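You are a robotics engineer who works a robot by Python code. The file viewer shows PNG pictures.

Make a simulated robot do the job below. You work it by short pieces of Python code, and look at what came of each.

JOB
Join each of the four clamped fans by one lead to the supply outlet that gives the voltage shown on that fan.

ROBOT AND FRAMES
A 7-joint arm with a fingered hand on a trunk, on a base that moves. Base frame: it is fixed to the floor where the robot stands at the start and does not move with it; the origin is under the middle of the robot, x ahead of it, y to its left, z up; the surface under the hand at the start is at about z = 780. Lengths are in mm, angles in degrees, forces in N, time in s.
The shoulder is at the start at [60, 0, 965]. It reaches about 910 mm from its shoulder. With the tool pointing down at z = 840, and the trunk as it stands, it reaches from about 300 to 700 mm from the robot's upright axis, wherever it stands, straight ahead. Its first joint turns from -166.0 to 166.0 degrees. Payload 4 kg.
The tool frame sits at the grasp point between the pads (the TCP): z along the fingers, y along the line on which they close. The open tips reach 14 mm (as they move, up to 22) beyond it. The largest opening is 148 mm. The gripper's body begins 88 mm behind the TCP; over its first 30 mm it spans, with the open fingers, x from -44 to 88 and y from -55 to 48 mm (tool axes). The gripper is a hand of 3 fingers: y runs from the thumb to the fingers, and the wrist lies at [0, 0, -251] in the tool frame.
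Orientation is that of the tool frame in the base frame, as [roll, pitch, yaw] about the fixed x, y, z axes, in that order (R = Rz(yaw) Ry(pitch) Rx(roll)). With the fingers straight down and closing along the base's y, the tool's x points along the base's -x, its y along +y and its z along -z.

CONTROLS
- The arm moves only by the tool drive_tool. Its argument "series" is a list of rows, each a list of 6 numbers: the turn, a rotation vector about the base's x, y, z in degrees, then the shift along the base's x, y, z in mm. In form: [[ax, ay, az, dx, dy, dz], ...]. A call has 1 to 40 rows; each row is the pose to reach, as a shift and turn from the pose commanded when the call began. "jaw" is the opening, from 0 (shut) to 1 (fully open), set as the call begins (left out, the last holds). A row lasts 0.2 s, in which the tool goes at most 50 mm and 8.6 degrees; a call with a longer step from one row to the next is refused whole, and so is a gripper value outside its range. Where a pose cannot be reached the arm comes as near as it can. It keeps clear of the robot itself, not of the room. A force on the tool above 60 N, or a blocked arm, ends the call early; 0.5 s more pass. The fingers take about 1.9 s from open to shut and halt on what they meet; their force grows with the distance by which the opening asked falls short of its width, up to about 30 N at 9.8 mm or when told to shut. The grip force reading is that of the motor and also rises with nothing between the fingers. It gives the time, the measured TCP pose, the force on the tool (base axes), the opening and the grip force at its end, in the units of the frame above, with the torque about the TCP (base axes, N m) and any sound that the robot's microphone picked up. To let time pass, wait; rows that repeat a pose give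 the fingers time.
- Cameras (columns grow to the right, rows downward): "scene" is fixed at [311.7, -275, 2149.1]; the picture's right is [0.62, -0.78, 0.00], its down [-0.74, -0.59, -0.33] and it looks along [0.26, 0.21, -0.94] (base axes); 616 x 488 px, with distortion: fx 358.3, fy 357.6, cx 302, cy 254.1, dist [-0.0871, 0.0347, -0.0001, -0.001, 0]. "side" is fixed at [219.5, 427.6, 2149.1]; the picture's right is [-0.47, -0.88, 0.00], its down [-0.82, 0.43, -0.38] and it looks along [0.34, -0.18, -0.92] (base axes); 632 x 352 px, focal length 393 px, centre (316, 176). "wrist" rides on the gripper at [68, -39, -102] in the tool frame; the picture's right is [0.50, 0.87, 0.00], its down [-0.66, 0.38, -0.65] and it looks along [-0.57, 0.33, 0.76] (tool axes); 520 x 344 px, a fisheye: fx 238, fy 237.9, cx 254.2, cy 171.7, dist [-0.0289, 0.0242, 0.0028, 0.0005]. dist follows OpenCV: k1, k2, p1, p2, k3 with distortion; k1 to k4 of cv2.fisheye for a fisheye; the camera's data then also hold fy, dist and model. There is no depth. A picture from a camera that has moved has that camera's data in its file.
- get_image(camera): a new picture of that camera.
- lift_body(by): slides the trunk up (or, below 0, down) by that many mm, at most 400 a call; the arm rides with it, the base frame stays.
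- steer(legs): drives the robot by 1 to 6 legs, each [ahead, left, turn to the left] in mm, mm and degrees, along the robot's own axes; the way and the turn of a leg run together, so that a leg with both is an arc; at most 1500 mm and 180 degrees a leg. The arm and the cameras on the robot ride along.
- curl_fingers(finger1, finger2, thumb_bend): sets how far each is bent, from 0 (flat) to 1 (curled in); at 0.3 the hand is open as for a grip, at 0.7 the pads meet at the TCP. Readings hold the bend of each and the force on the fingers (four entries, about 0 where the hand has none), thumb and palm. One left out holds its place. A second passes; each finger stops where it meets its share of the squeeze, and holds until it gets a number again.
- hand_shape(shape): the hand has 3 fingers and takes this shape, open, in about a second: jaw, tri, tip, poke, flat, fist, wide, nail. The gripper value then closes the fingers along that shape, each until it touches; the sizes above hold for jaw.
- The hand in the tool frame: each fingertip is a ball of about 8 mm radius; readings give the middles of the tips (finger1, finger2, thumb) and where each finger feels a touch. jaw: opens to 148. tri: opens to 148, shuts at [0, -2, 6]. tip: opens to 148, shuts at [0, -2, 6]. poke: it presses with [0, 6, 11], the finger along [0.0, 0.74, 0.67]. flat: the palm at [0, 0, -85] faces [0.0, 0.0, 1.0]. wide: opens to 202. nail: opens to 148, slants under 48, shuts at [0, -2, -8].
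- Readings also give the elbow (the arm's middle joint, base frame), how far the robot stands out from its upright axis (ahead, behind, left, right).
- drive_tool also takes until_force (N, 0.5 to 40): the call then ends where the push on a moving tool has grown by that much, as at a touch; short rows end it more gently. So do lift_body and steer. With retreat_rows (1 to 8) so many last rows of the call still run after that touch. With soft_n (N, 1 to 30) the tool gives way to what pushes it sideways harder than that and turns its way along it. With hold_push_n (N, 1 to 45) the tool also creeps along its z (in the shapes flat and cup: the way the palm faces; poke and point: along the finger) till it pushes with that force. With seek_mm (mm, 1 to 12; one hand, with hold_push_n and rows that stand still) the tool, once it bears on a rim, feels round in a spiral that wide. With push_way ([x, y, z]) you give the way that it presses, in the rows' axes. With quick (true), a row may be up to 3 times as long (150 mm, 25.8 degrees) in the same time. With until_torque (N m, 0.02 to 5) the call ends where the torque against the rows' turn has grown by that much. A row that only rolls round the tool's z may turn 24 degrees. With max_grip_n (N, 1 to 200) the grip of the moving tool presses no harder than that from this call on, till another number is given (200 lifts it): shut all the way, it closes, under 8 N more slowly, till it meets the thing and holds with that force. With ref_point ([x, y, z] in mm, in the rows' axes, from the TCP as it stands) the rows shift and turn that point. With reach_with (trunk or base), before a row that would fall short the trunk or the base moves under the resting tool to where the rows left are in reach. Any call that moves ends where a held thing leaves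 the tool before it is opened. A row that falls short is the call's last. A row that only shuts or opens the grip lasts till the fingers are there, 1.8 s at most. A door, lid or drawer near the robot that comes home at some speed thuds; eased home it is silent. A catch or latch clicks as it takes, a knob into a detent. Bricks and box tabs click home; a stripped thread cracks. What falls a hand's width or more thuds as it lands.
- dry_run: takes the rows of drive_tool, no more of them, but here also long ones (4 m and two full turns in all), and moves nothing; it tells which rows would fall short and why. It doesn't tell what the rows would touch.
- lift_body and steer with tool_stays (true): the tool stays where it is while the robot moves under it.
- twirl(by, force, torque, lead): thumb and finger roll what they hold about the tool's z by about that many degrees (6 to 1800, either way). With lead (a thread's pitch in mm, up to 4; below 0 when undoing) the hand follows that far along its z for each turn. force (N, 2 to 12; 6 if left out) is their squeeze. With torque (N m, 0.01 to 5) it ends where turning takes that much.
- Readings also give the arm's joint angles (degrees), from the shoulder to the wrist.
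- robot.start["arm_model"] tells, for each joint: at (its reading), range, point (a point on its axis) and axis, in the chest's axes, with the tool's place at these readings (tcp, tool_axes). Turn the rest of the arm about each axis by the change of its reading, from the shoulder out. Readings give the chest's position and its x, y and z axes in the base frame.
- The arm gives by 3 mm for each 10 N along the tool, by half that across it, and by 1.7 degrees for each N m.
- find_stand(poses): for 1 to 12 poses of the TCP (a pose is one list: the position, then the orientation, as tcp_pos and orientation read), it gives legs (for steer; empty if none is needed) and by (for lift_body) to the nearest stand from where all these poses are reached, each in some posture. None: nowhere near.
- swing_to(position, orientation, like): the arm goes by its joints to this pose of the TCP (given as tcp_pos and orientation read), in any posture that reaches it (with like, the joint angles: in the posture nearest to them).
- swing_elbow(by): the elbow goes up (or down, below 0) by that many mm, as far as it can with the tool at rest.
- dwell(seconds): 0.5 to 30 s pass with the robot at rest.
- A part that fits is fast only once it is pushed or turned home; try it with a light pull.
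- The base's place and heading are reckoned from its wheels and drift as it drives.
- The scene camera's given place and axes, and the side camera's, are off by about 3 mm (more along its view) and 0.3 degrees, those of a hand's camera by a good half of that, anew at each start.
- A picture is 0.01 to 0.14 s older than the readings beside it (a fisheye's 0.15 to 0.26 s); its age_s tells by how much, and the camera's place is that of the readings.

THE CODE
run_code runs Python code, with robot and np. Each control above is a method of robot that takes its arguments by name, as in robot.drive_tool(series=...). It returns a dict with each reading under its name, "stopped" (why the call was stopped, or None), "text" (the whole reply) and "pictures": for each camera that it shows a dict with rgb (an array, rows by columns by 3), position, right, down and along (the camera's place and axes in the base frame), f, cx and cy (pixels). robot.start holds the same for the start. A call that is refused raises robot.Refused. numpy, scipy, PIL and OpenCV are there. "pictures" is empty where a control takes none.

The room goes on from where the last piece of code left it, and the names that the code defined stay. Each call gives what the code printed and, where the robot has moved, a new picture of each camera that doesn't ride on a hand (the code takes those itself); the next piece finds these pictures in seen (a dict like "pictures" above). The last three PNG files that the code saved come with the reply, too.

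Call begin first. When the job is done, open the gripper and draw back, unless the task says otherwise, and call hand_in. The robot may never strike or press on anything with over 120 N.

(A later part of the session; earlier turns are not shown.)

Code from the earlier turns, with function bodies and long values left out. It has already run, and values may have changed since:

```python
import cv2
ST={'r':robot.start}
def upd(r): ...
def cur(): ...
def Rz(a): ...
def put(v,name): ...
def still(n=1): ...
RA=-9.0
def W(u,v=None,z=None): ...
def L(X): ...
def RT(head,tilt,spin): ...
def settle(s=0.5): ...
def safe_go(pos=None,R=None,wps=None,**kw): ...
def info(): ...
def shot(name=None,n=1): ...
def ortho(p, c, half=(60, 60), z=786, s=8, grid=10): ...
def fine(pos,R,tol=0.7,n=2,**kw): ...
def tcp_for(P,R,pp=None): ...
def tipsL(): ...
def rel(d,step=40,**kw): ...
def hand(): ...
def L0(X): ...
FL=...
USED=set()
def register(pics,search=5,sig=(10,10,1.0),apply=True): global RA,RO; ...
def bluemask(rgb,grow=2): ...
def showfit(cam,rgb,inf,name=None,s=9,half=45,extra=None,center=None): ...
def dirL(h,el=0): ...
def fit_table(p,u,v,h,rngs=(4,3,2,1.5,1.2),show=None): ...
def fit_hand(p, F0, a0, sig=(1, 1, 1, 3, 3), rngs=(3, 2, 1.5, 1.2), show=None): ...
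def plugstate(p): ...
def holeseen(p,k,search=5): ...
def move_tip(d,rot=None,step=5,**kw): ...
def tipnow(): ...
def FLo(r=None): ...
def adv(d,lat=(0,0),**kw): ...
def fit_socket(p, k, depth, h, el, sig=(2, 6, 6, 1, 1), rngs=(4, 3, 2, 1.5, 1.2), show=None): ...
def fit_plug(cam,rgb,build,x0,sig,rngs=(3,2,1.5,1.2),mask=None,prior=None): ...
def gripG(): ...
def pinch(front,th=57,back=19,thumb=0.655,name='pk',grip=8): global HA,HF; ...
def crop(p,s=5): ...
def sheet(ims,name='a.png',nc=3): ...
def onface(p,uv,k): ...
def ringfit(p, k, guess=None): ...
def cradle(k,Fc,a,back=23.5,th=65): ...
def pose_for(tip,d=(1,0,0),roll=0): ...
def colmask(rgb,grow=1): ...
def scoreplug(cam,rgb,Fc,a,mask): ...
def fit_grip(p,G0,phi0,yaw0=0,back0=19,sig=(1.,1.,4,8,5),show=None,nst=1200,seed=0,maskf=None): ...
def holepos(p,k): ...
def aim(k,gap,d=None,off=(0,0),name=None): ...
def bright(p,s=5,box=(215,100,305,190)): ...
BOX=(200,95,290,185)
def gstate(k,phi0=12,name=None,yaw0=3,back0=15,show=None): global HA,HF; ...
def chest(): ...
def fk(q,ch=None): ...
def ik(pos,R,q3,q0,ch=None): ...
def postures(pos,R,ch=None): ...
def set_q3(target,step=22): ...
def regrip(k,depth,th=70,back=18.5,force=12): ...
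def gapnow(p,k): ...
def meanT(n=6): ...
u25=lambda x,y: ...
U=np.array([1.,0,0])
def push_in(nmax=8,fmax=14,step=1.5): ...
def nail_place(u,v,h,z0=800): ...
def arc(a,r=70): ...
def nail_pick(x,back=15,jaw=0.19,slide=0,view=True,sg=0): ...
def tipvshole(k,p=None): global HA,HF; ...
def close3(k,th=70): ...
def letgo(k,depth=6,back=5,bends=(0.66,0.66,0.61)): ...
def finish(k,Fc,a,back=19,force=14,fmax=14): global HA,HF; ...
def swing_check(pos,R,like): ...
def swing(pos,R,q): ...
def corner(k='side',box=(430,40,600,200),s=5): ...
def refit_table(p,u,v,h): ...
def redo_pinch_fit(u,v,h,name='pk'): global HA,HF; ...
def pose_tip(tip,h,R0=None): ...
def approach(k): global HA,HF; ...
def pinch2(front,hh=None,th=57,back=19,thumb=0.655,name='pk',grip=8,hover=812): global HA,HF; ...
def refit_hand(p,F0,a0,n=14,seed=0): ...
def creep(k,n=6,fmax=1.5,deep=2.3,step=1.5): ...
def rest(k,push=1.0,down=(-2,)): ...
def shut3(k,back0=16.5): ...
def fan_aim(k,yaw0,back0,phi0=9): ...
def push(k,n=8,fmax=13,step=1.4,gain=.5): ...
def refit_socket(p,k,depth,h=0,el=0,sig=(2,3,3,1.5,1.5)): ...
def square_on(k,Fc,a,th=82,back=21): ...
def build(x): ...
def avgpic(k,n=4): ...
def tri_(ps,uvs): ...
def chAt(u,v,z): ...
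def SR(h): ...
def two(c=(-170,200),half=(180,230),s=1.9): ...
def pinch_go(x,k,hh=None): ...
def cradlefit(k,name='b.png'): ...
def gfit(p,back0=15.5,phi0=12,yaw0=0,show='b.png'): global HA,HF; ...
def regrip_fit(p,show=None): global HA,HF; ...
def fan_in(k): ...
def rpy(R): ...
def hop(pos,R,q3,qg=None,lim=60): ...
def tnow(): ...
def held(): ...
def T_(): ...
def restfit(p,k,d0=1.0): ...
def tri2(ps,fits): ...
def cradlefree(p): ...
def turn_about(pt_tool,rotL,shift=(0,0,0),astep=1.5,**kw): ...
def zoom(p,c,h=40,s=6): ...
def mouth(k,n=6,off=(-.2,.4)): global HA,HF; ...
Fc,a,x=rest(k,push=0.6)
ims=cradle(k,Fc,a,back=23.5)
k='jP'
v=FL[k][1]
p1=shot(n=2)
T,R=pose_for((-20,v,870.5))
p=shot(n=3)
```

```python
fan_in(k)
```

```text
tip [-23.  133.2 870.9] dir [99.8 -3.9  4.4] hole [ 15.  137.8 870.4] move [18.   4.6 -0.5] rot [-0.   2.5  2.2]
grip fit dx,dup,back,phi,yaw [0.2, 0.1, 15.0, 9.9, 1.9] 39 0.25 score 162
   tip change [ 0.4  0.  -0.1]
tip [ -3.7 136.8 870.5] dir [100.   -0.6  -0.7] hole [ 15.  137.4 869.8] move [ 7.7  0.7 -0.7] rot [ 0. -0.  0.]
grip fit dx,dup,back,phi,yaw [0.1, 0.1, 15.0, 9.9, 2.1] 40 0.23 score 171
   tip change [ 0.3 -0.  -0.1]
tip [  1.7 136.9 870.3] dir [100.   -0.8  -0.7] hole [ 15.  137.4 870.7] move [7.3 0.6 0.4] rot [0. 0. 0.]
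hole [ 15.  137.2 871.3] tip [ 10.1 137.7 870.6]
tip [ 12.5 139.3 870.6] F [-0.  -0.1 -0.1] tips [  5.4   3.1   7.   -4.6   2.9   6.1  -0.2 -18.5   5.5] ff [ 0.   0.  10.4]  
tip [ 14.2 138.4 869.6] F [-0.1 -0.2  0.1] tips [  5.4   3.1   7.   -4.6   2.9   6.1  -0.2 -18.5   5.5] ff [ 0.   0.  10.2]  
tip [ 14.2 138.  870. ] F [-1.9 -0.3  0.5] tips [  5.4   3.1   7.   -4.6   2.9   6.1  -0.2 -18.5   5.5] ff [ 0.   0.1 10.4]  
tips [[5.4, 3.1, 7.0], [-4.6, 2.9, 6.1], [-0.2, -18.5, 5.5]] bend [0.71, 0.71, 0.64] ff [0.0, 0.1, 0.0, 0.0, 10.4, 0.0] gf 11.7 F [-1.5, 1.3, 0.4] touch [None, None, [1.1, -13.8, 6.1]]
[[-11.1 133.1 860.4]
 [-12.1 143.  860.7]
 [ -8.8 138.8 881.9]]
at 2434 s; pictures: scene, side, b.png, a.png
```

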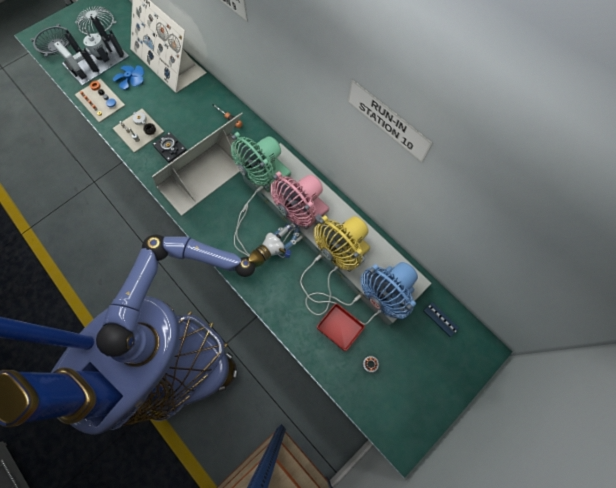

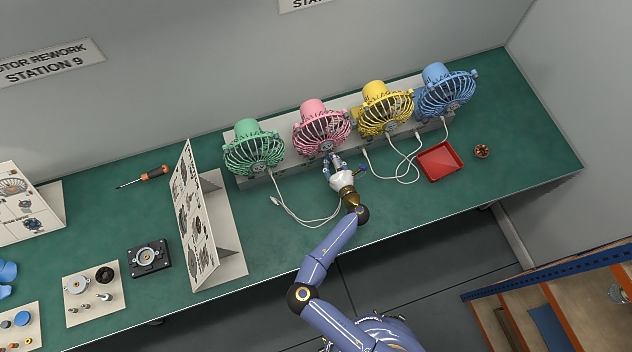

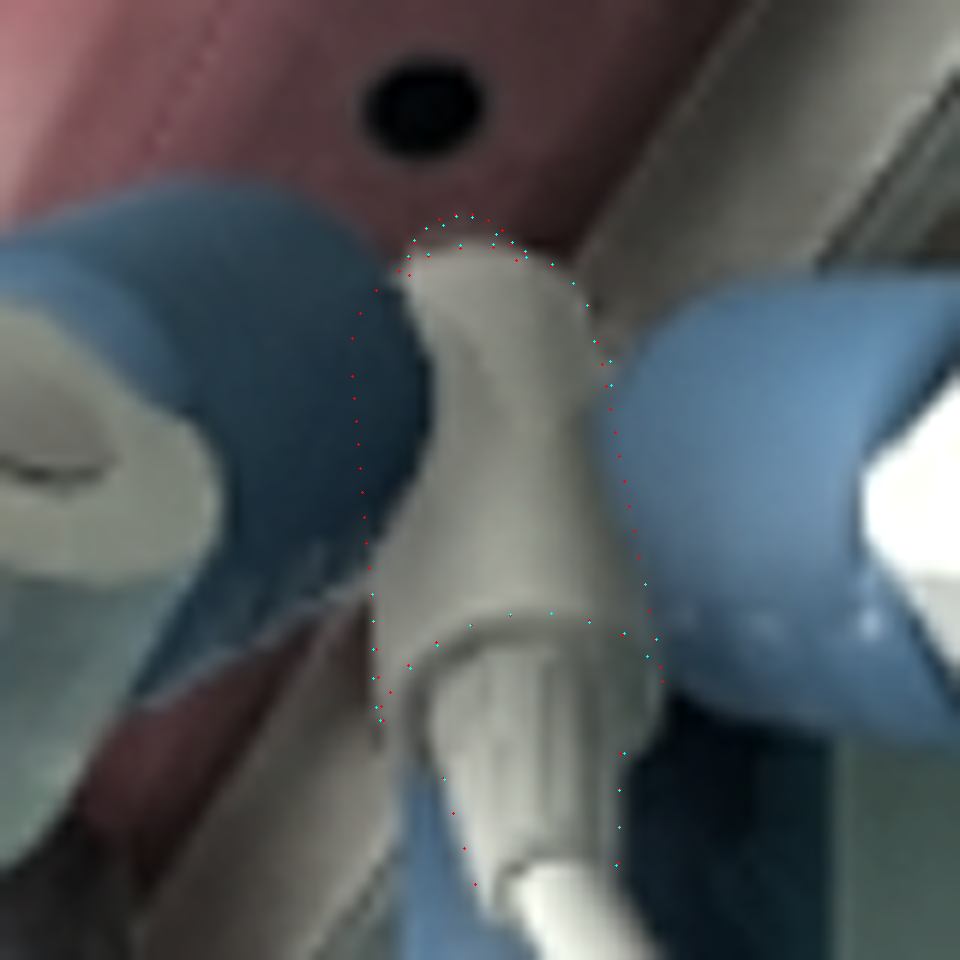

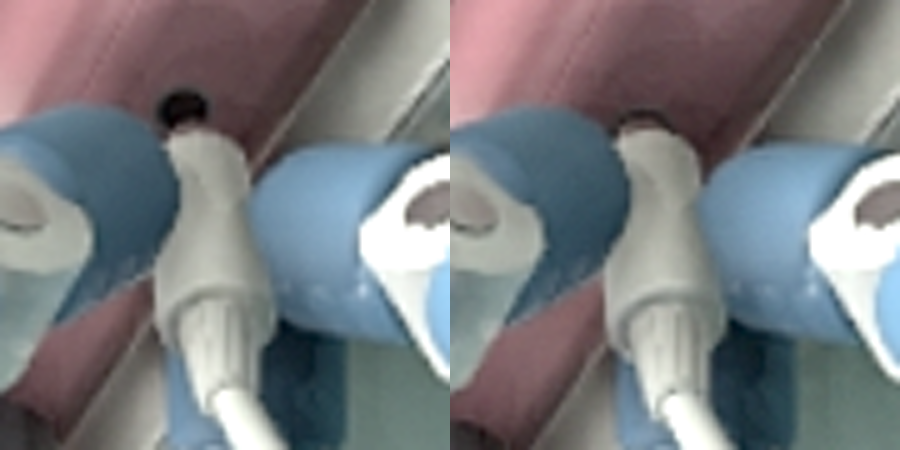

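```python
sn=push(k,n=10,fmax=13,step=1.3,gain=.4); hand(); put(bright(shot(n=2),box=BOX),'a.png')
```

```text
tip [ 15.5 137.  870.5] F [-2.5 -0.  -0.7] tips [  5.4   3.1   7.   -4.6   2.9   6.1   0.3 -18.5   4.7] ff [ 0.   0.1 10. ]  
tip [ 15.7 137.6 871. ] F [-3.7 -0.  -0.3] tips [  5.4   3.1   7.   -4.6   2.9   6.1   0.3 -18.5   4.7] ff [ 0.1  0.  10.5]  
tip [ 16.2 137.1 871.1] F [-4.9  1.   0.2] tips [  5.4   3.1   7.   -4.6   2.9   6.1   0.3 -18.5   4.7] ff [ 0.1  0.  10.8]  
tip [ 17.7 137.9 871.5] F [-6.5 -0.7  1.3] tips [  5.4   3.1   7.   -4.6   2.9   6.1  -0.6 -19.3   5.2] ff [ 0.1  0.  11.8]  
tip [ 18.2 138.1 871.9] F [-8.  -0.2  0.6] tips [  5.4   3.1   7.   -4.6   2.9   6.1  -0.6 -19.3   5.2] ff [ 0.   0.  11.5]  
tip [ 19.6 137.9 871.7] F [-10.2  -0.6   0.3] tips [  5.4   3.1   7.   -4.6   2.9   6.1   0.2 -18.5   4.9] ff [18.1  0.  11.6]  
tip [ 20.6 137.7 870.9] F [-12.4   0.2   0.3] tips [  5.4   3.1   7.   -4.6   2.9   6.1   0.2 -18.5   4.9] ff [20.2  0.  12.2]  
tip [ 20.4 137.4 871.5] F [-12.6   0.7  -0.7] tips [  5.6   2.9   5.4  -4.6   2.9   6.1   0.2 -18.5   4.9] ff [20.9  0.  11.5]  
tip [ 20.8 137.6 871.6] F [-14.4  -0.2  -0.4] tips [  5.6   2.9   5.4  -4.6   2.9   6.1   0.2 -18.5   4.9] ff [22.1  0.  11.5]  
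no snap [ -6.1 132.5 862.5  -5.6 142.7 862.3  -2.8 138.  883.6] [[3.0, 2.2, 6.2], None, [1.0, -13.7, 6.0]]
tips [[5.6, 2.9, 5.4], [-4.6, 2.9, 6.1], [0.2, -18.5, 4.9]] bend [0.71, 0.71, 0.64] ff [22.1, 0.0, 0.0, 0.0, 11.5, 0.0] gf 11.7 F [-14.4, 2.4, -1.2] touch [[3.0, 2.2, 6.2], None, [1.0, -13.7, 6.0]]
at 2442 s; pictures: scene, side, a.png
```

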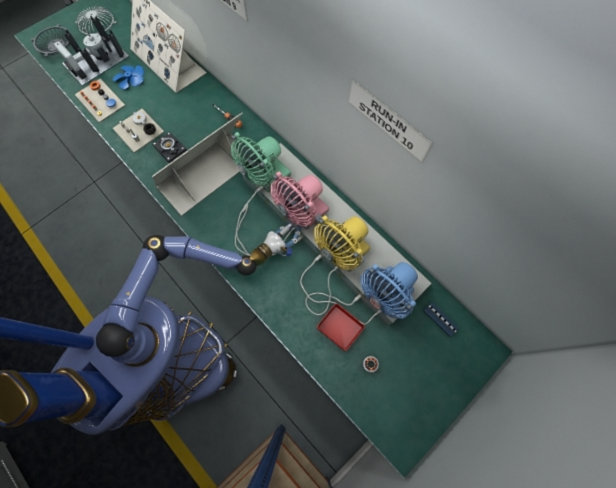

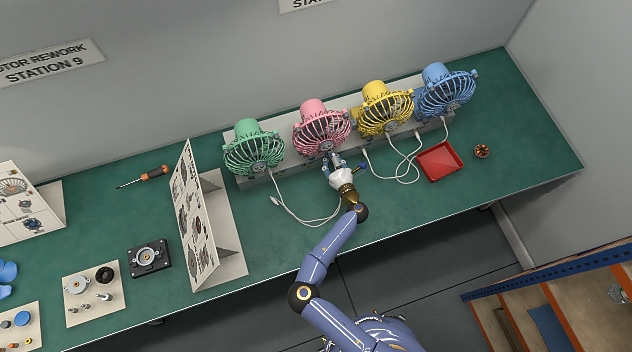

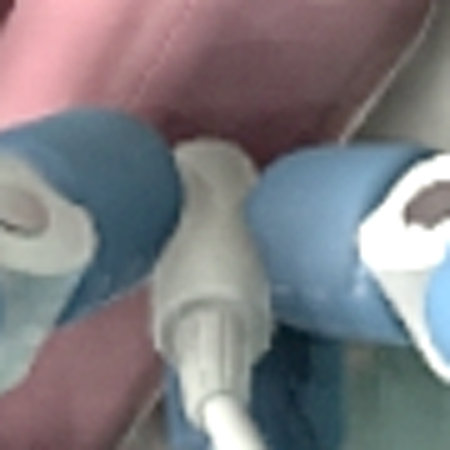

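```python
Fc,a,x=letgo(k,6,back=8,bends=(0.678,0.678,0.61)); print(Fc)
Fc,a,x=square_on(k,Fc,U); print(Fc,a,FLo())
```

```text
tip [ 20.6 137.6 871.4] F [-9.7 -0.5  0.3] tips [  6.3   2.1   5.7  -4.6   2.9   6.1   0.2 -18.5   4.9] ff [20.7  0.1 11.7]  
tip [ 20.1 137.9 871.1] F [-4.  -1.1  0.8] tips [  6.    2.1   6.1  -4.6   2.9   6.1  -0.6 -19.7   6.5] ff [19.   0.  11.5]  
tip [ 19.9 137.8 871.1] F [-2.1 -1.2  0.7] tips [  6.    2.1   6.1  -4.6   2.9   6.1  -0.6 -19.7   6.5] ff [18.7  0.1 10.8]  
tips [[12.2, 5.5, 6.6], [-11.9, 6.5, 5.8], [-0.1, -24.9, 5.9]] bend [0.67, 0.67, 0.61] ff [0.1, 0.0, 0.1, 0.0, 0.1, 0.1] gf 0.0 F [-0.4, 0.0, -0.1] touch None
socket fit depth,head,elev,dv,dz [5.3, -2.8, -2.2, -2.1, 0.4] 60 0.28
[ 10.8 136.1 871.2]
tips [[11.8, 6.8, 6.4], [-11.9, 6.5, 5.8], [-0.1, -24.9, 5.9]] bend [0.67, 0.67, 0.61] ff [0.1, 0.1, 0.1, 0.1, 0.1, 0.1] gf 0.1 F [-0.3, 0.1, 0.1] touch None
socket refit depth,head,elev,dv,dz [ 4.2 -1.3 -3.  -1.4 -0.4] 59 0.27
[  9.7 136.6 870.6] [ 1.  -0.  -0.1] [-0.7 -0.2 -0.2]
at 2451 s; pictures: scene, side, a.png
```

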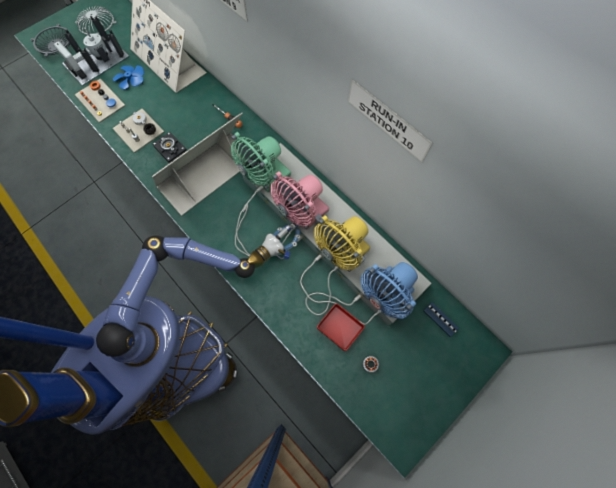

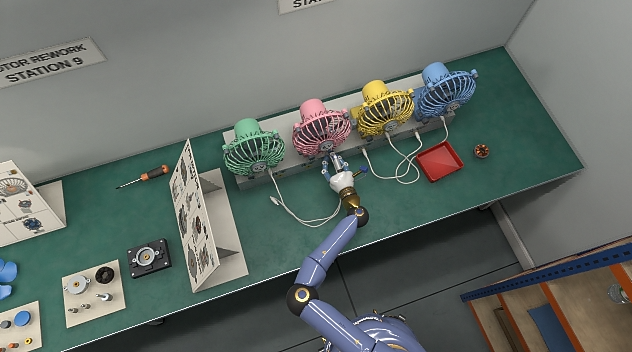

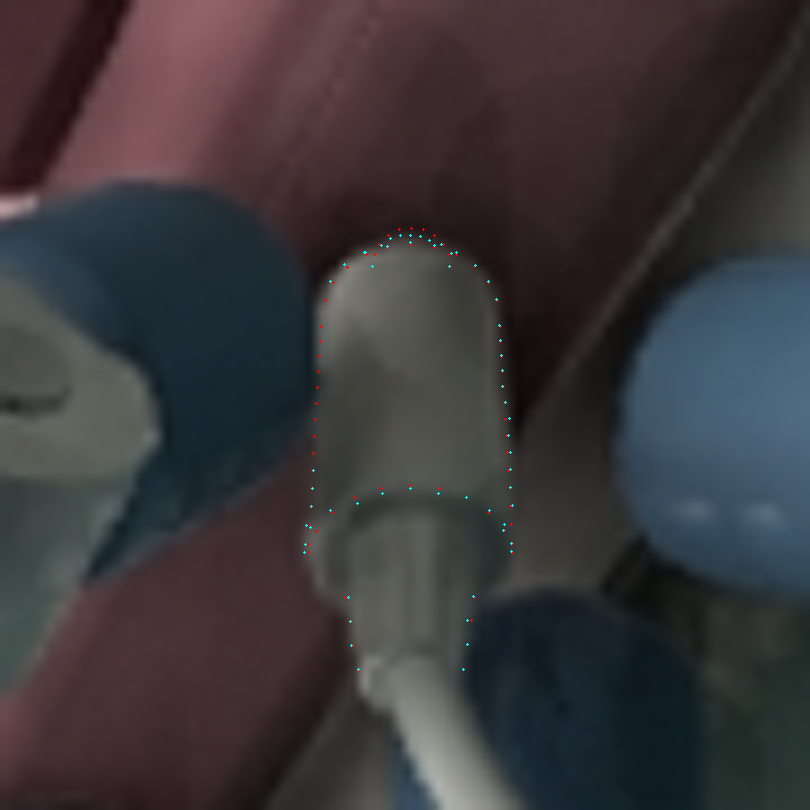

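```python
Fc=np.array([10.3,137.0,870.9])
sn=finish(k,Fc,U,back=21,fmax=15)
```

```text
to grip [2.  1.3 0.2]
tips [[5.9, 3.7, 5.2], [-6.3, 3.0, 6.2], [0.0, -18.9, 5.2]] bend [0.71, 0.7, 0.64] ff [1.7, 2.9, 0.0, 0.1, 3.9, 0.0] gf 3.8 F [-0.6, 0.4, 0.8] touch [[2.4, -1.5, 5.4], [-3.4, -1.1, 4.9], [-0.9, -13.6, 7.7]]
[0.2 0.7 1.1]
tips [[4.7, 2.9, 4.9], [-4.5, 4.9, 4.7], [0.0, -18.9, 5.2]] bend [0.71, 0.71, 0.64] ff [6.5, 7.5, 0.0, 0.0, 9.8, 0.0] gf 11.9 F [1.1, 0.9, 2.6] touch [[1.8, -1.4, 3.4], [-1.7, -0.4, 4.5], [-2.1, -13.6, 5.5]]
[1.5 0.3 1.5]
tip [ 20.2 136.6 870.6] F [-1.9 -0.   1.2] tips [  4.7   2.9   4.9  -4.5   4.9   4.7  -0.6 -17.4   5. ] ff [10.1 11.2 13.8]  
tip [ 20.5 137.2 870.9] F [-4.7 -0.6  1.3] tips [  4.7   2.9   4.9  -4.5   4.9   4.7  -0.6 -17.4   5. ] ff [10.7 11.6 14.1]  
tip [ 20.9 137.5 872.1] F [-6.8 -0.3  0.7] tips [  4.7   2.9   4.9  -4.5   4.9   4.7  -0.6 -17.4   5. ] ff [11.4 12.9 15.5]  
tip [ 22.1 137.4 869.7] F [-8.   0.3  0.7] tips [  4.7   2.9   4.9  -4.3   3.9   4.9  -0.6 -17.4   5. ] ff [11.8 13.1 15.3]  
tip [ 23.  137.2 872.8] F [-8.6  0.4  0.6] tips [  5.    2.9   4.8  -4.2   3.9   4.5  -0.6 -17.4   5. ] ff [11.9 15.2 15.8]  ['heard: snap']
tip [ 22.7 138.4 871.7] F [-10.3   0.1   2.1] tips [  5.    2.9   4.8  -4.2   3.9   4.5  -0.6 -17.4   5. ] ff [11.8 17.9 16.8]  
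SNAPPED [ -9.3 130.9 861.9  -9.8 140.1 860.9  -6.4 136.5 882. ] [[2.8, -1.5, 3.7], [-1.8, 1.1, 5.4], [-0.4, -13.1, 5.4]]
at 2461 s; pictures: scene, side, a.png
```

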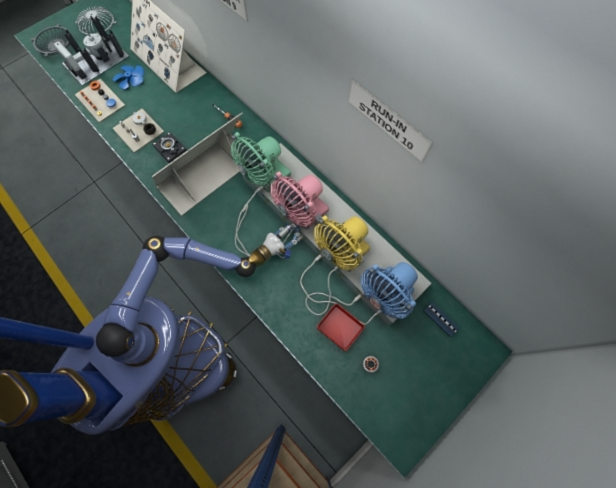

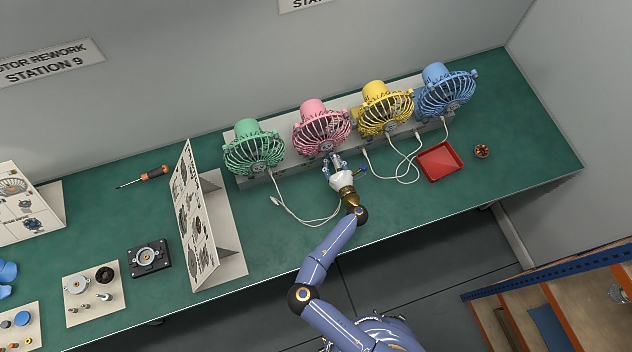

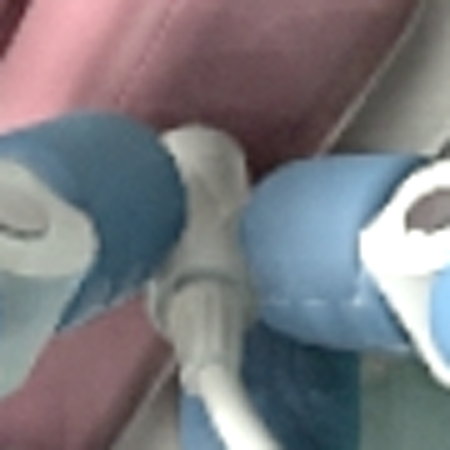

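```python
for i in range(2):
    adv(1.1,(0,.3))
    if -FLo()[0]>13.5: break
Fc,a,x=letgo(k,9,back=8,bends=(0.678,0.678,0.61)); print(Fc,FLo())
```

```text
tip [ 23.1 138.  871.9] F [-12.    0.6   0.8] tips [  5.    2.9   4.8  -4.2   3.9   4.5  -0.6 -17.4   5. ] ff [11.5 18.9 16.7]  
tip [ 23.1 138.  871.9] F [-13.2   1.3   1.9] tips [  5.3   2.4   4.9  -4.2   3.9   4.5  -0.6 -17.4   5. ] ff [12.3 20.4 17.3]  
tip [ 22.8 137.9 871.8] F [-8.  -0.1  2.1] tips [  5.3   2.4   4.9  -4.2   3.9   4.5  -0.6 -17.4   5. ] ff [11.5 18.2 17. ]  
tip [ 22.5 137.9 872. ] F [-3.4 -0.  -0.6] tips [  5.3   2.4   4.9  -4.    3.8   3.9  -0.6 -17.4   5. ] ff [10.6 14.9 15.1]  
tip [ 21.8 138.4 872.1] F [-1.4  0.2  0.4] tips [  5.3   2.4   4.9  -5.1   4.4   5.4  -0.6 -17.4   5. ] ff [ 7.8 12.5 12.5]  
tips [[12.7, 8.0, 6.3], [-11.2, 7.3, 6.5], [-0.1, -24.3, 6.4]] bend [0.67, 0.67, 0.61] ff [0.0, 0.1, 0.0, 0.0, 0.1, 0.0] gf 0.1 F [-0.1, 0.6, -0.3] touch None
socket fit depth,head,elev,dv,dz [8.1, -1.1, -0.5, -1.7, 1.1] 63 0.3
[ 13.6 136.3 871.7] [-0.2 -0.1 -0.2]
at 2470 s; pictures: scene, side, a.png
```

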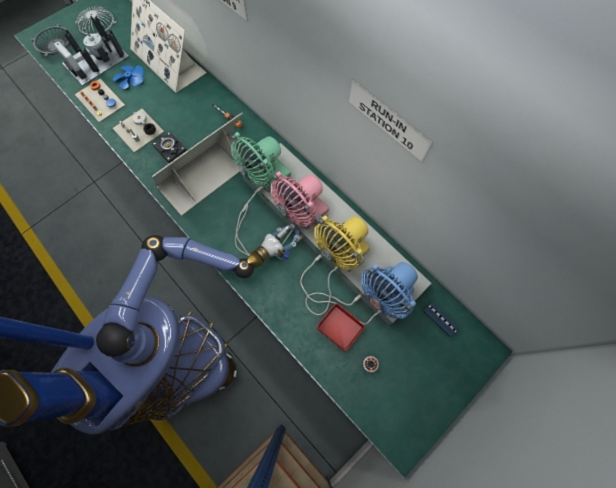

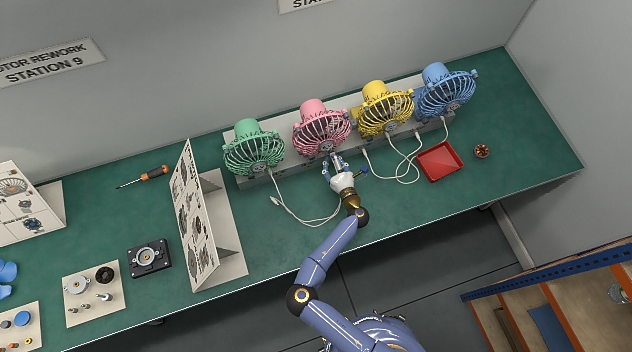

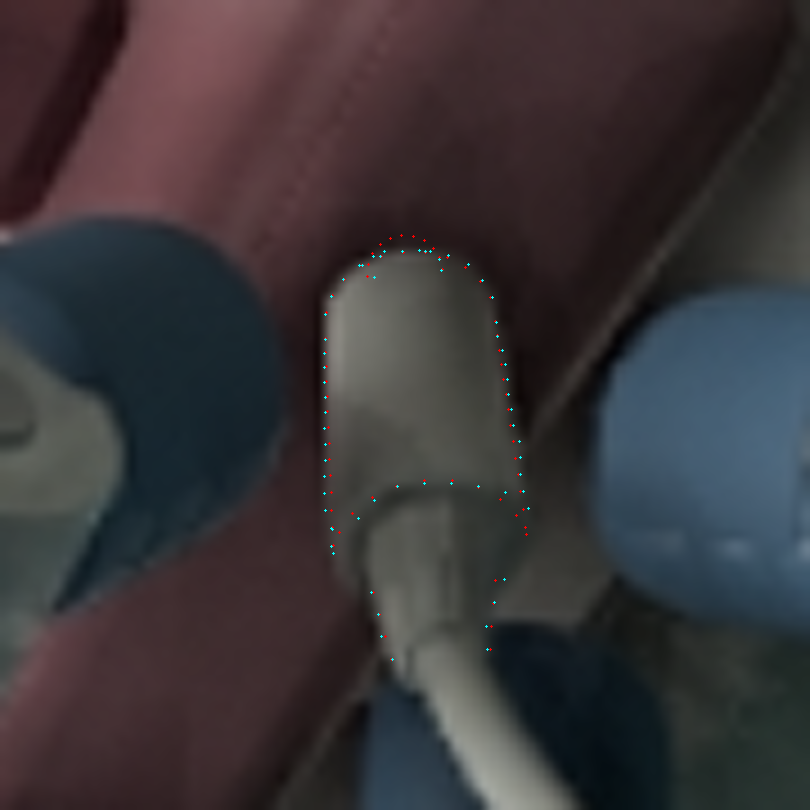

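```python
USED.add('jP')
rel([-13,0,0],step=3,quiet=True); upd(robot.curl_fingers(finger1=0.57,finger2=0.57,thumb_bend=0.60))
r=rel([-50,0,0],step=8,until_force=4,quiet=True); print(r['stopped']); r=rel([-25,0,35],step=10,until_force=4,quiet=True); print(r['stopped'])
safe_go(wps=[(W(-150,220,905),RT(0,65,-90)),(W(-150,370,880),RT(0,50,-90))],step=20,astep=4,quiet=True); settle(); info()
p=shot(n=2); register([p],search=8,sig=(10,10,.3),apply=False)
put(np.hstack([ortho(p,(-100,370),(70,70),z=785,s=4.3),cv2.resize(p['rgb'],(910,602))]),'b.png')
put(two((-150,270),(170,220),2.0),'a.png')
```

```text
None
None
L tcp [-151.1  368.5  879. ] elbow [-630.4  505.9 1093.5] wrist [-342.8  368.1 1041. ] q [-69.0, 71.9, -84.9, 111.4, -66.8, -40.5, -53.1] base [-28.4, 264.2, -0.2]
reg ['o5'] [-1.78, -3.19, 0.0] res med/max 0.0 0.01
at 2480 s; pictures: scene, side, b.png, a.png
```

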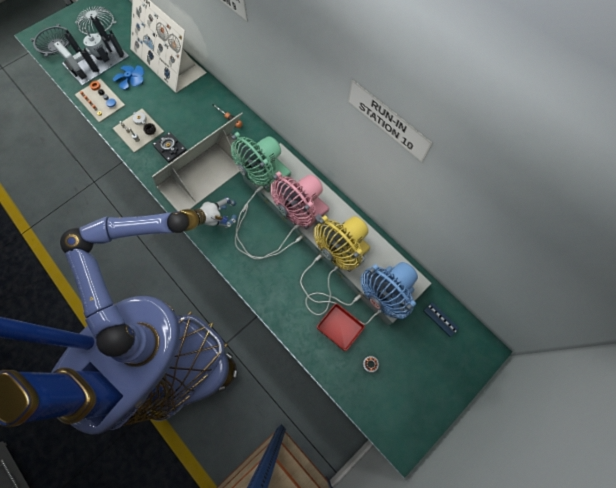

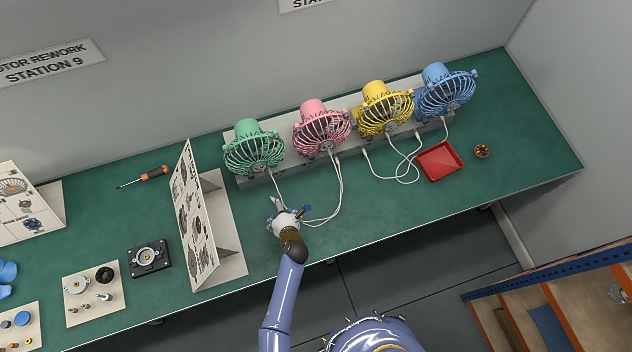

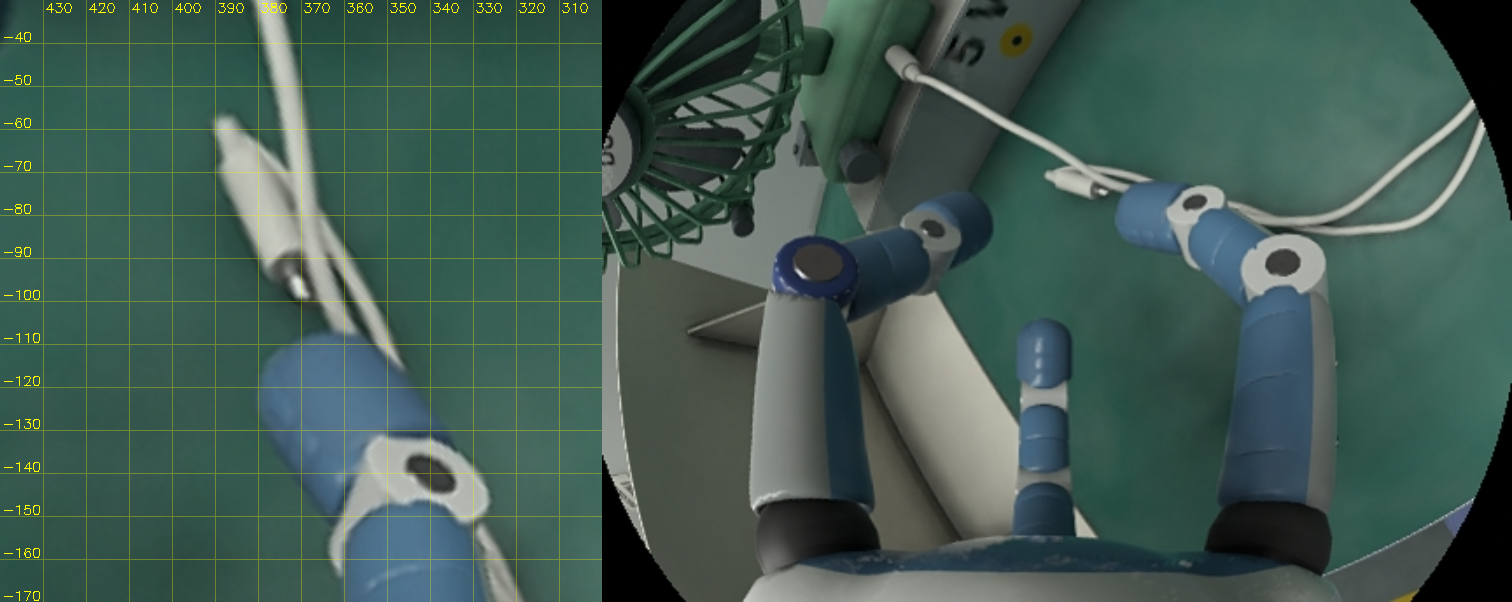

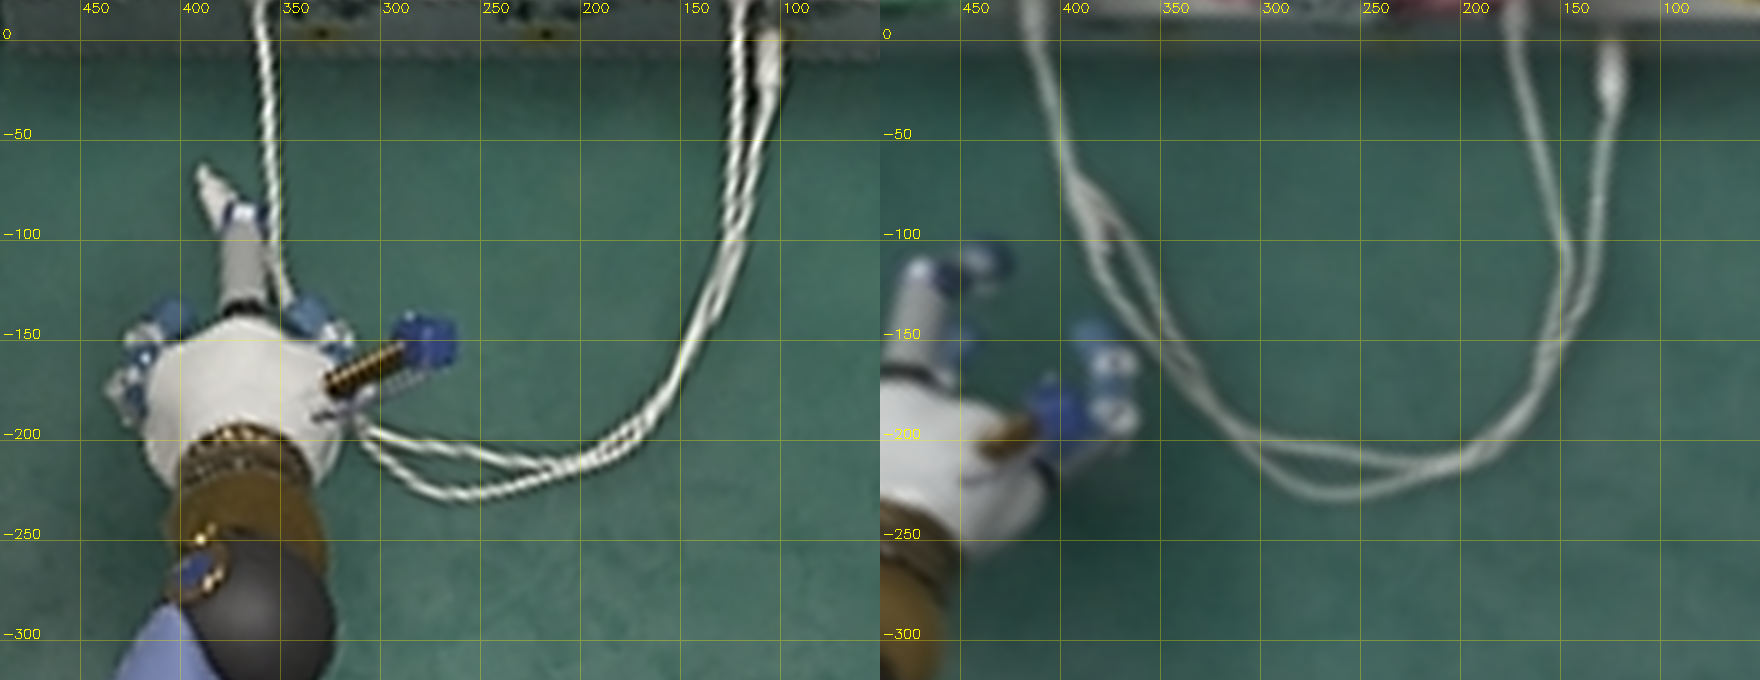

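```python
safe_go(W(-205,270,870),RT(0,42,-90),step=20,astep=4,quiet=True)
upd(robot.hand_shape(shape='poke')); hand()
t=np.array(ST['r']['fingertips']); R=RT(0,42,-90); print((t@R.T)@Rz(RA))
safe_go(W(-222,262,830),R,step=10,quiet=True); settle(); info()
p=shot(n=2); put(np.hstack([ortho(p,(-200,250),(70,90),z=782,s=4.3),cv2.resize(p['rgb'],(910,602))]),'a.png')
```

```text
tips [[16.9, 9.4, -30.8], [-15.4, 8.8, -30.5], [0.1, 3.5, 5.1]] bend [0.78, 0.78, 0.92] ff [0.1, 0.0, 0.0, 0.0, 0.0, 0.0] gf 0.1 F [1.1, -0.4, 0.0] touch None
[[-27.6 -16.9  16.6]
 [-26.9  15.4  16.8]
 [  0.8  -0.1  -6.1]]
L tcp [-222.2  260.8  831.2] elbow [-602.6  491.2 1103.6] wrist [-390.1  260.3 1017.7] q [-63.0, 70.2, -83.6, 127.9, -60.1, -53.5, -73.3] base [-28.4, 264.2, -0.2]
at 2486 s; pictures: scene, side, a.png
```

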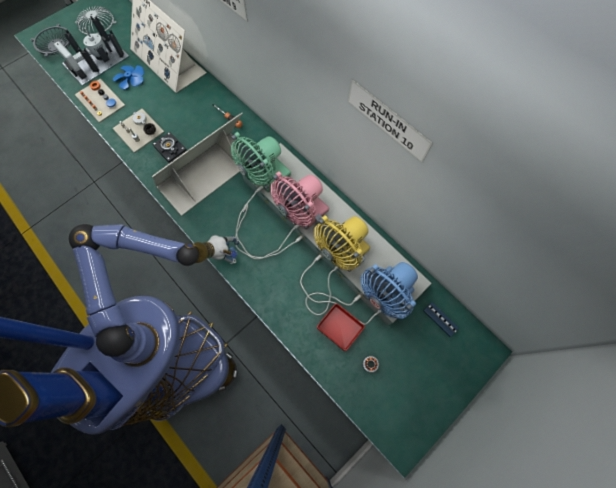

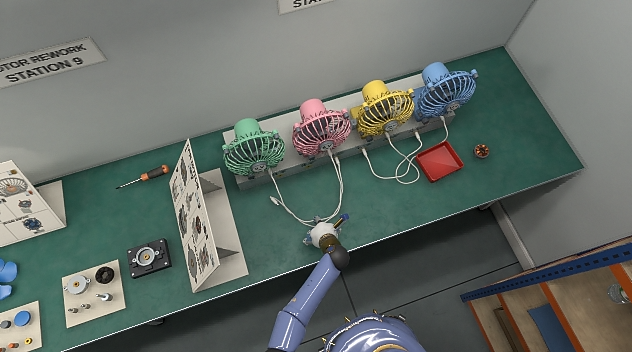

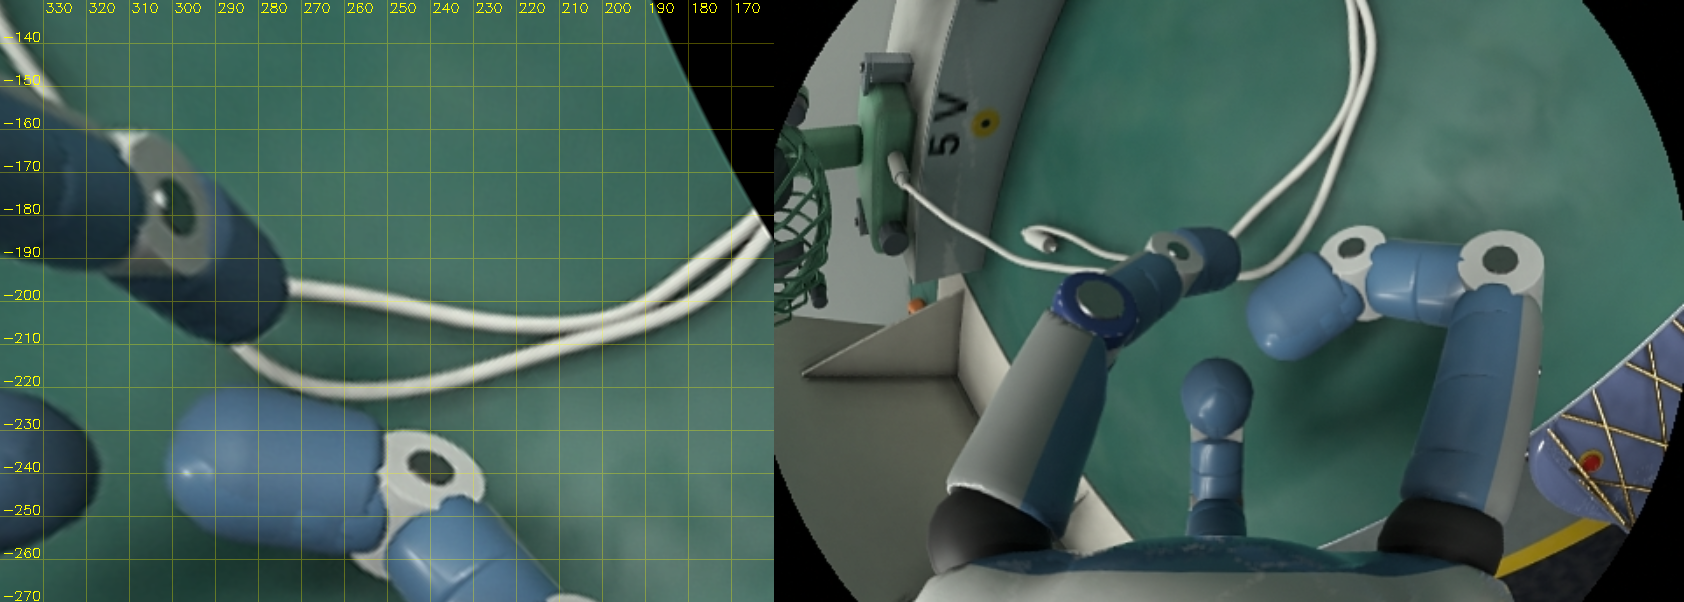

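```python
PK=np.array([0.1,3.5,5.1]); R=RT(0,42,-90)
T=tcp_for(W(-209,260,800),R,PK); safe_go(T,R,step=8,quiet=True); fine(T,R)
r=rel([0,0,-18],step=1,until_force=1.5,quiet=True); print(r['stopped'],tipsL()[2],FLo())
zt=L(cur()[0]+cur()[1]@PK)[2]
r=safe_go(wps=[(tcp_for(W(-240,250,zt),R,PK),R),(tcp_for(W(-275,200,zt),R,PK),R)],step=5,quiet=True,until_force=5); print(r['stopped'],tipsL()[2],FLo())
p=shot(n=2); put(cv2.resize(p['rgb'],(910,602)),'b.png'); put(two((-150,270),(170,220),2.0),'a.png')
```

```text
stopped in row 15: the force on the tool changed by as much as was asked; the commanded pose now lies on the row's line, as far along as the tool got [-205.   259.2  791.1] [ 0.5 -0.  -0.1]
None [-271.2  200.8  791.8] [ 0.5 -0.1  1.8]
at 2496 s; pictures: scene, side, b.png, a.png
```

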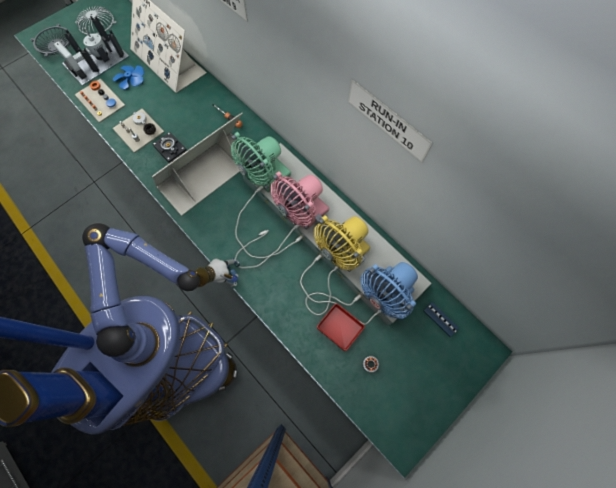

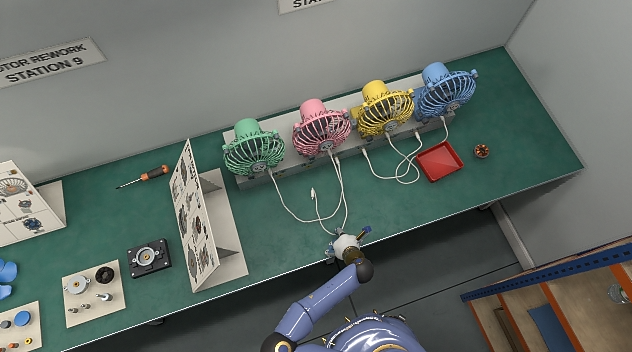

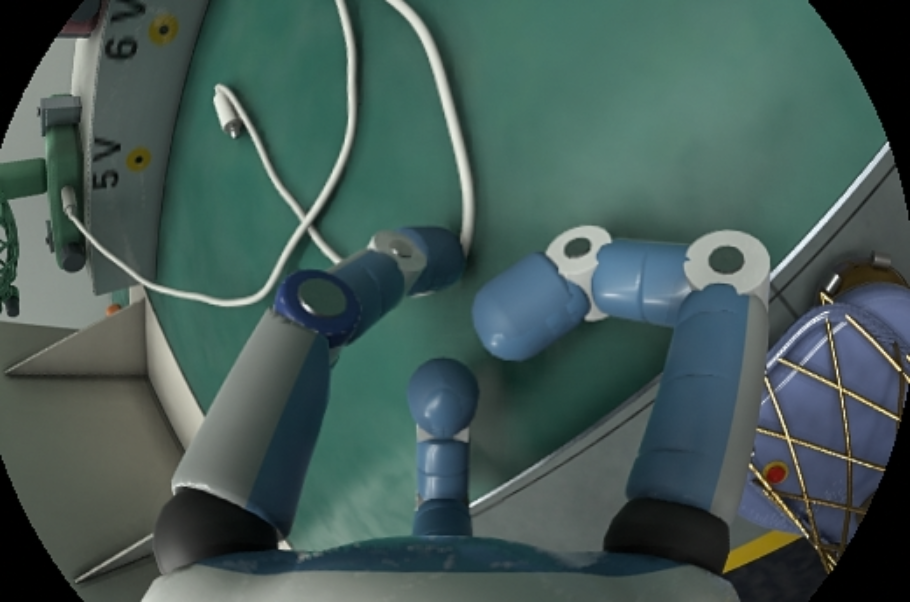

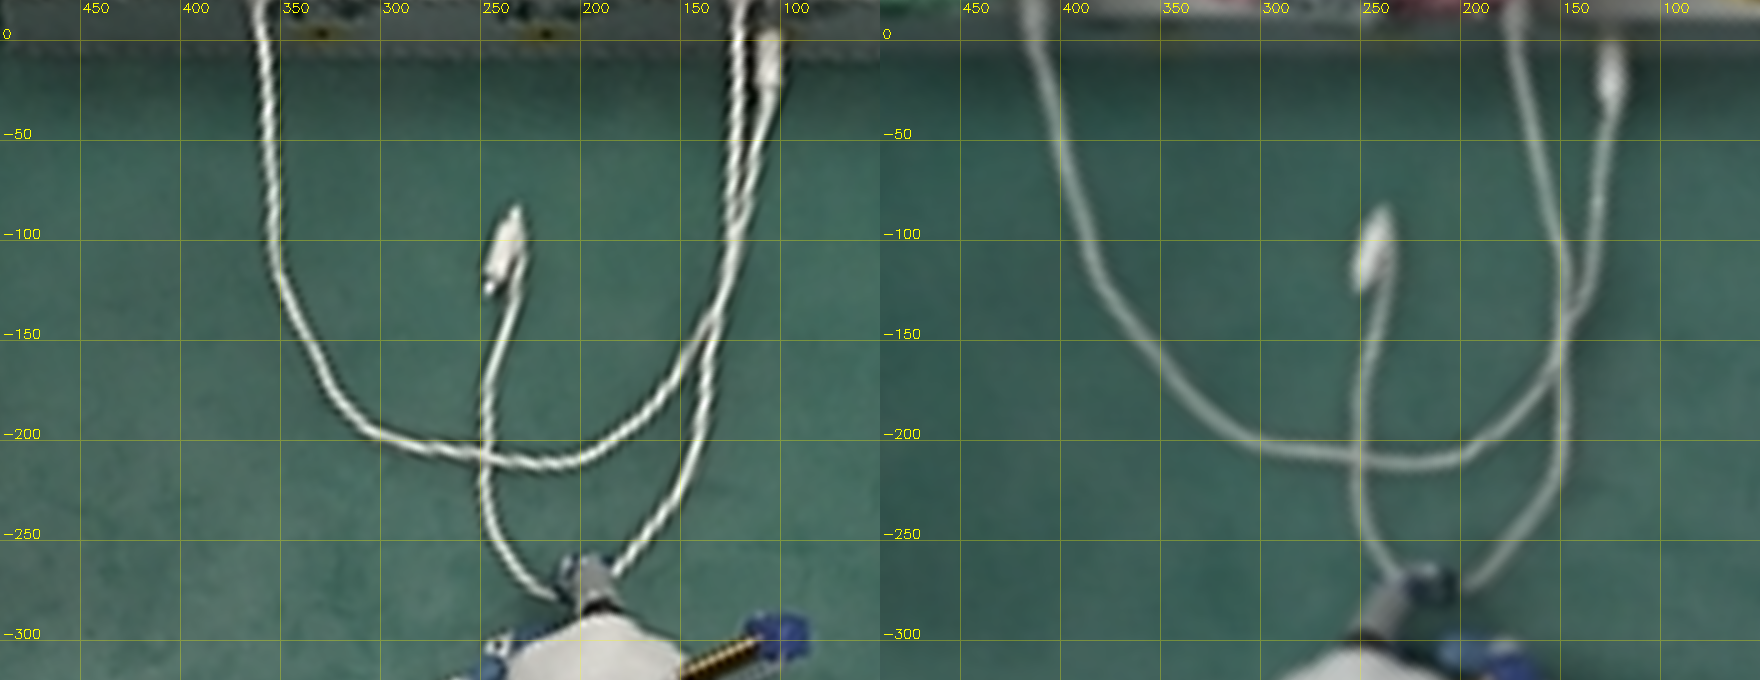

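```python
rel([6,0,4],step=3,quiet=True); rel([0,0,25],step=8,quiet=True)
T=tcp_for(W(-155,262,805),R,PK); safe_go(wps=[(tcp_for(W(-200,250,820),R,PK),R),(T,R)],step=12,quiet=True); settle(); print(tipsL()[2])
p=shot(n=2); register([p],search=8,sig=(10,10,.3),apply=False); put(np.hstack([ortho(p,(-120,245),(60,60),z=784,s=5),cv2.resize(p['rgb'],(907,600))]),'a.png')
```

```text
[-153.1  259.4  806.1]
reg ['o5'] [-0.78, -2.13, 0.0] res med/max 0.01 0.01
at 2502 s; pictures: scene, side, a.png
```

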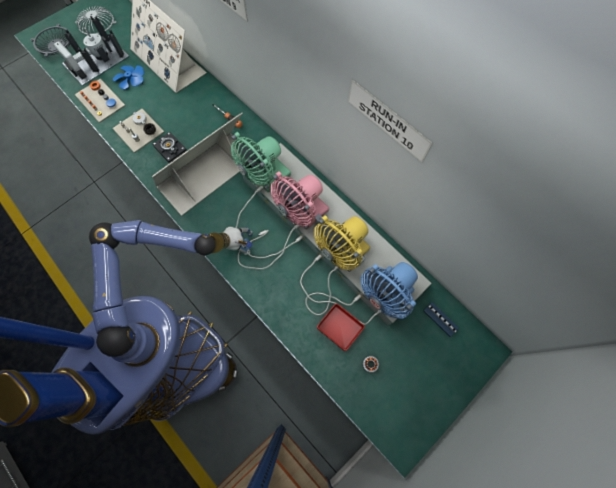

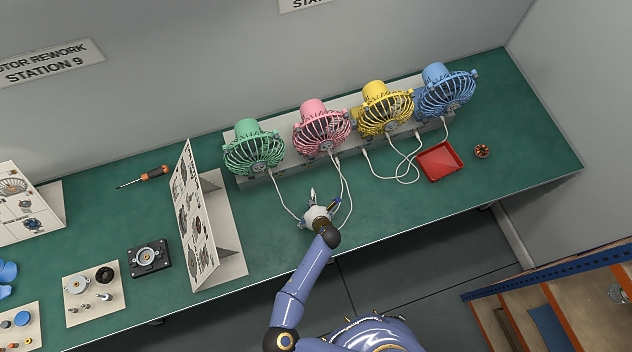

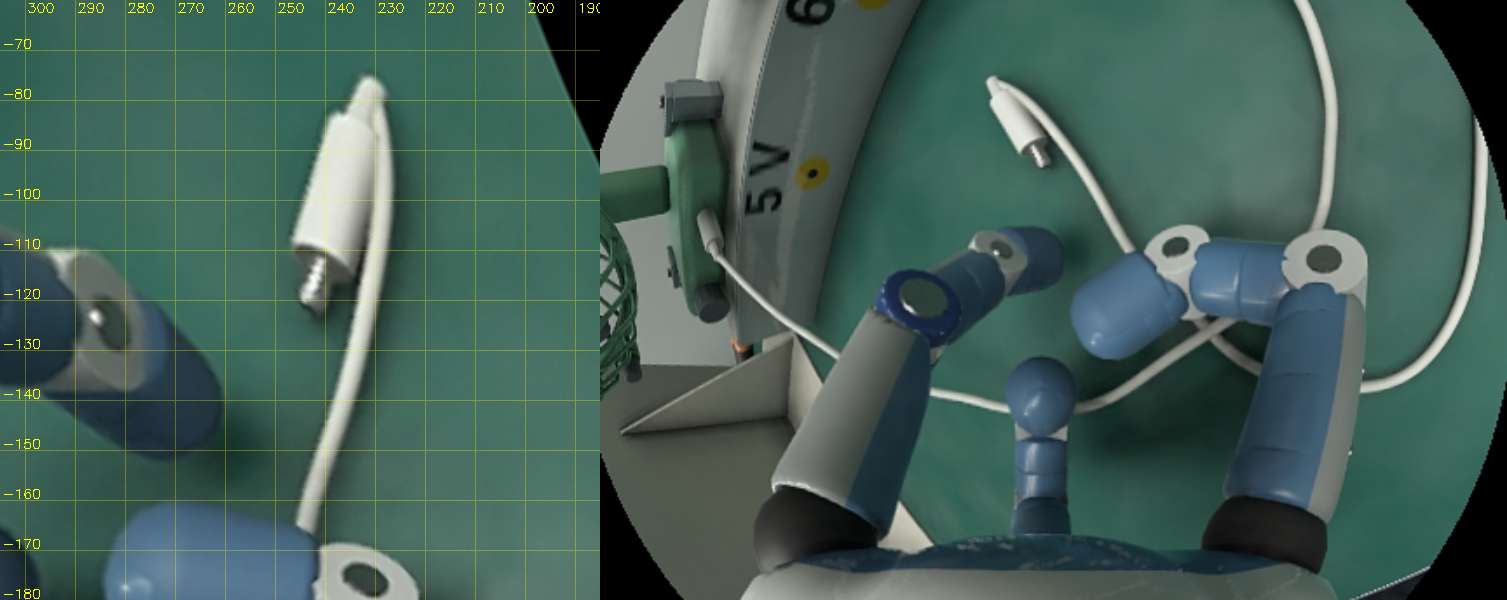

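```python
def thumb_to(pts,z,step=2.5,uf=4):
    R=cur()[1]; pk=np.array(ST['r']['fingertips'][2])
    r=safe_go(wps=[(tcp_for(W(u,v,z),R,pk),R) for u,v in pts],step=step,quiet=True,until_force=uf); print(r['stopped'],tipsL()[2],FLo()); return r
def look(c,h=55,name='a.png'):
    settle(); p=shot(n=2); put(np.hstack([ortho(p,c,(h,h),z=784,s=300/h),cv2.resize(p['rgb'],(907,600))])[:600],name); return p
thumb_to([(-142,250)],800,step=5)
r=rel([0,0,-16],step=1,until_force=1.5,quiet=True); zt=tipsL()[2][2]; print(zt,FLo())
thumb_to([(-135,236),(-128,230)],zt-.3)
p=look((-110,240),60)
```

```text
None [-141.2  252.9  800.4] [ 0.1  0.2 -0.4]
787.3270257158456 [0.1 1.  0.8]
stopped in row 7: the force on the tool changed by as much as was asked; the commanded pose now lies on the row's line, as far along as the tool got [-136.8  240.1  787.3] [ 0.7 -1.7  3.7]
at 2509 s; pictures: scene, side, a.png
```

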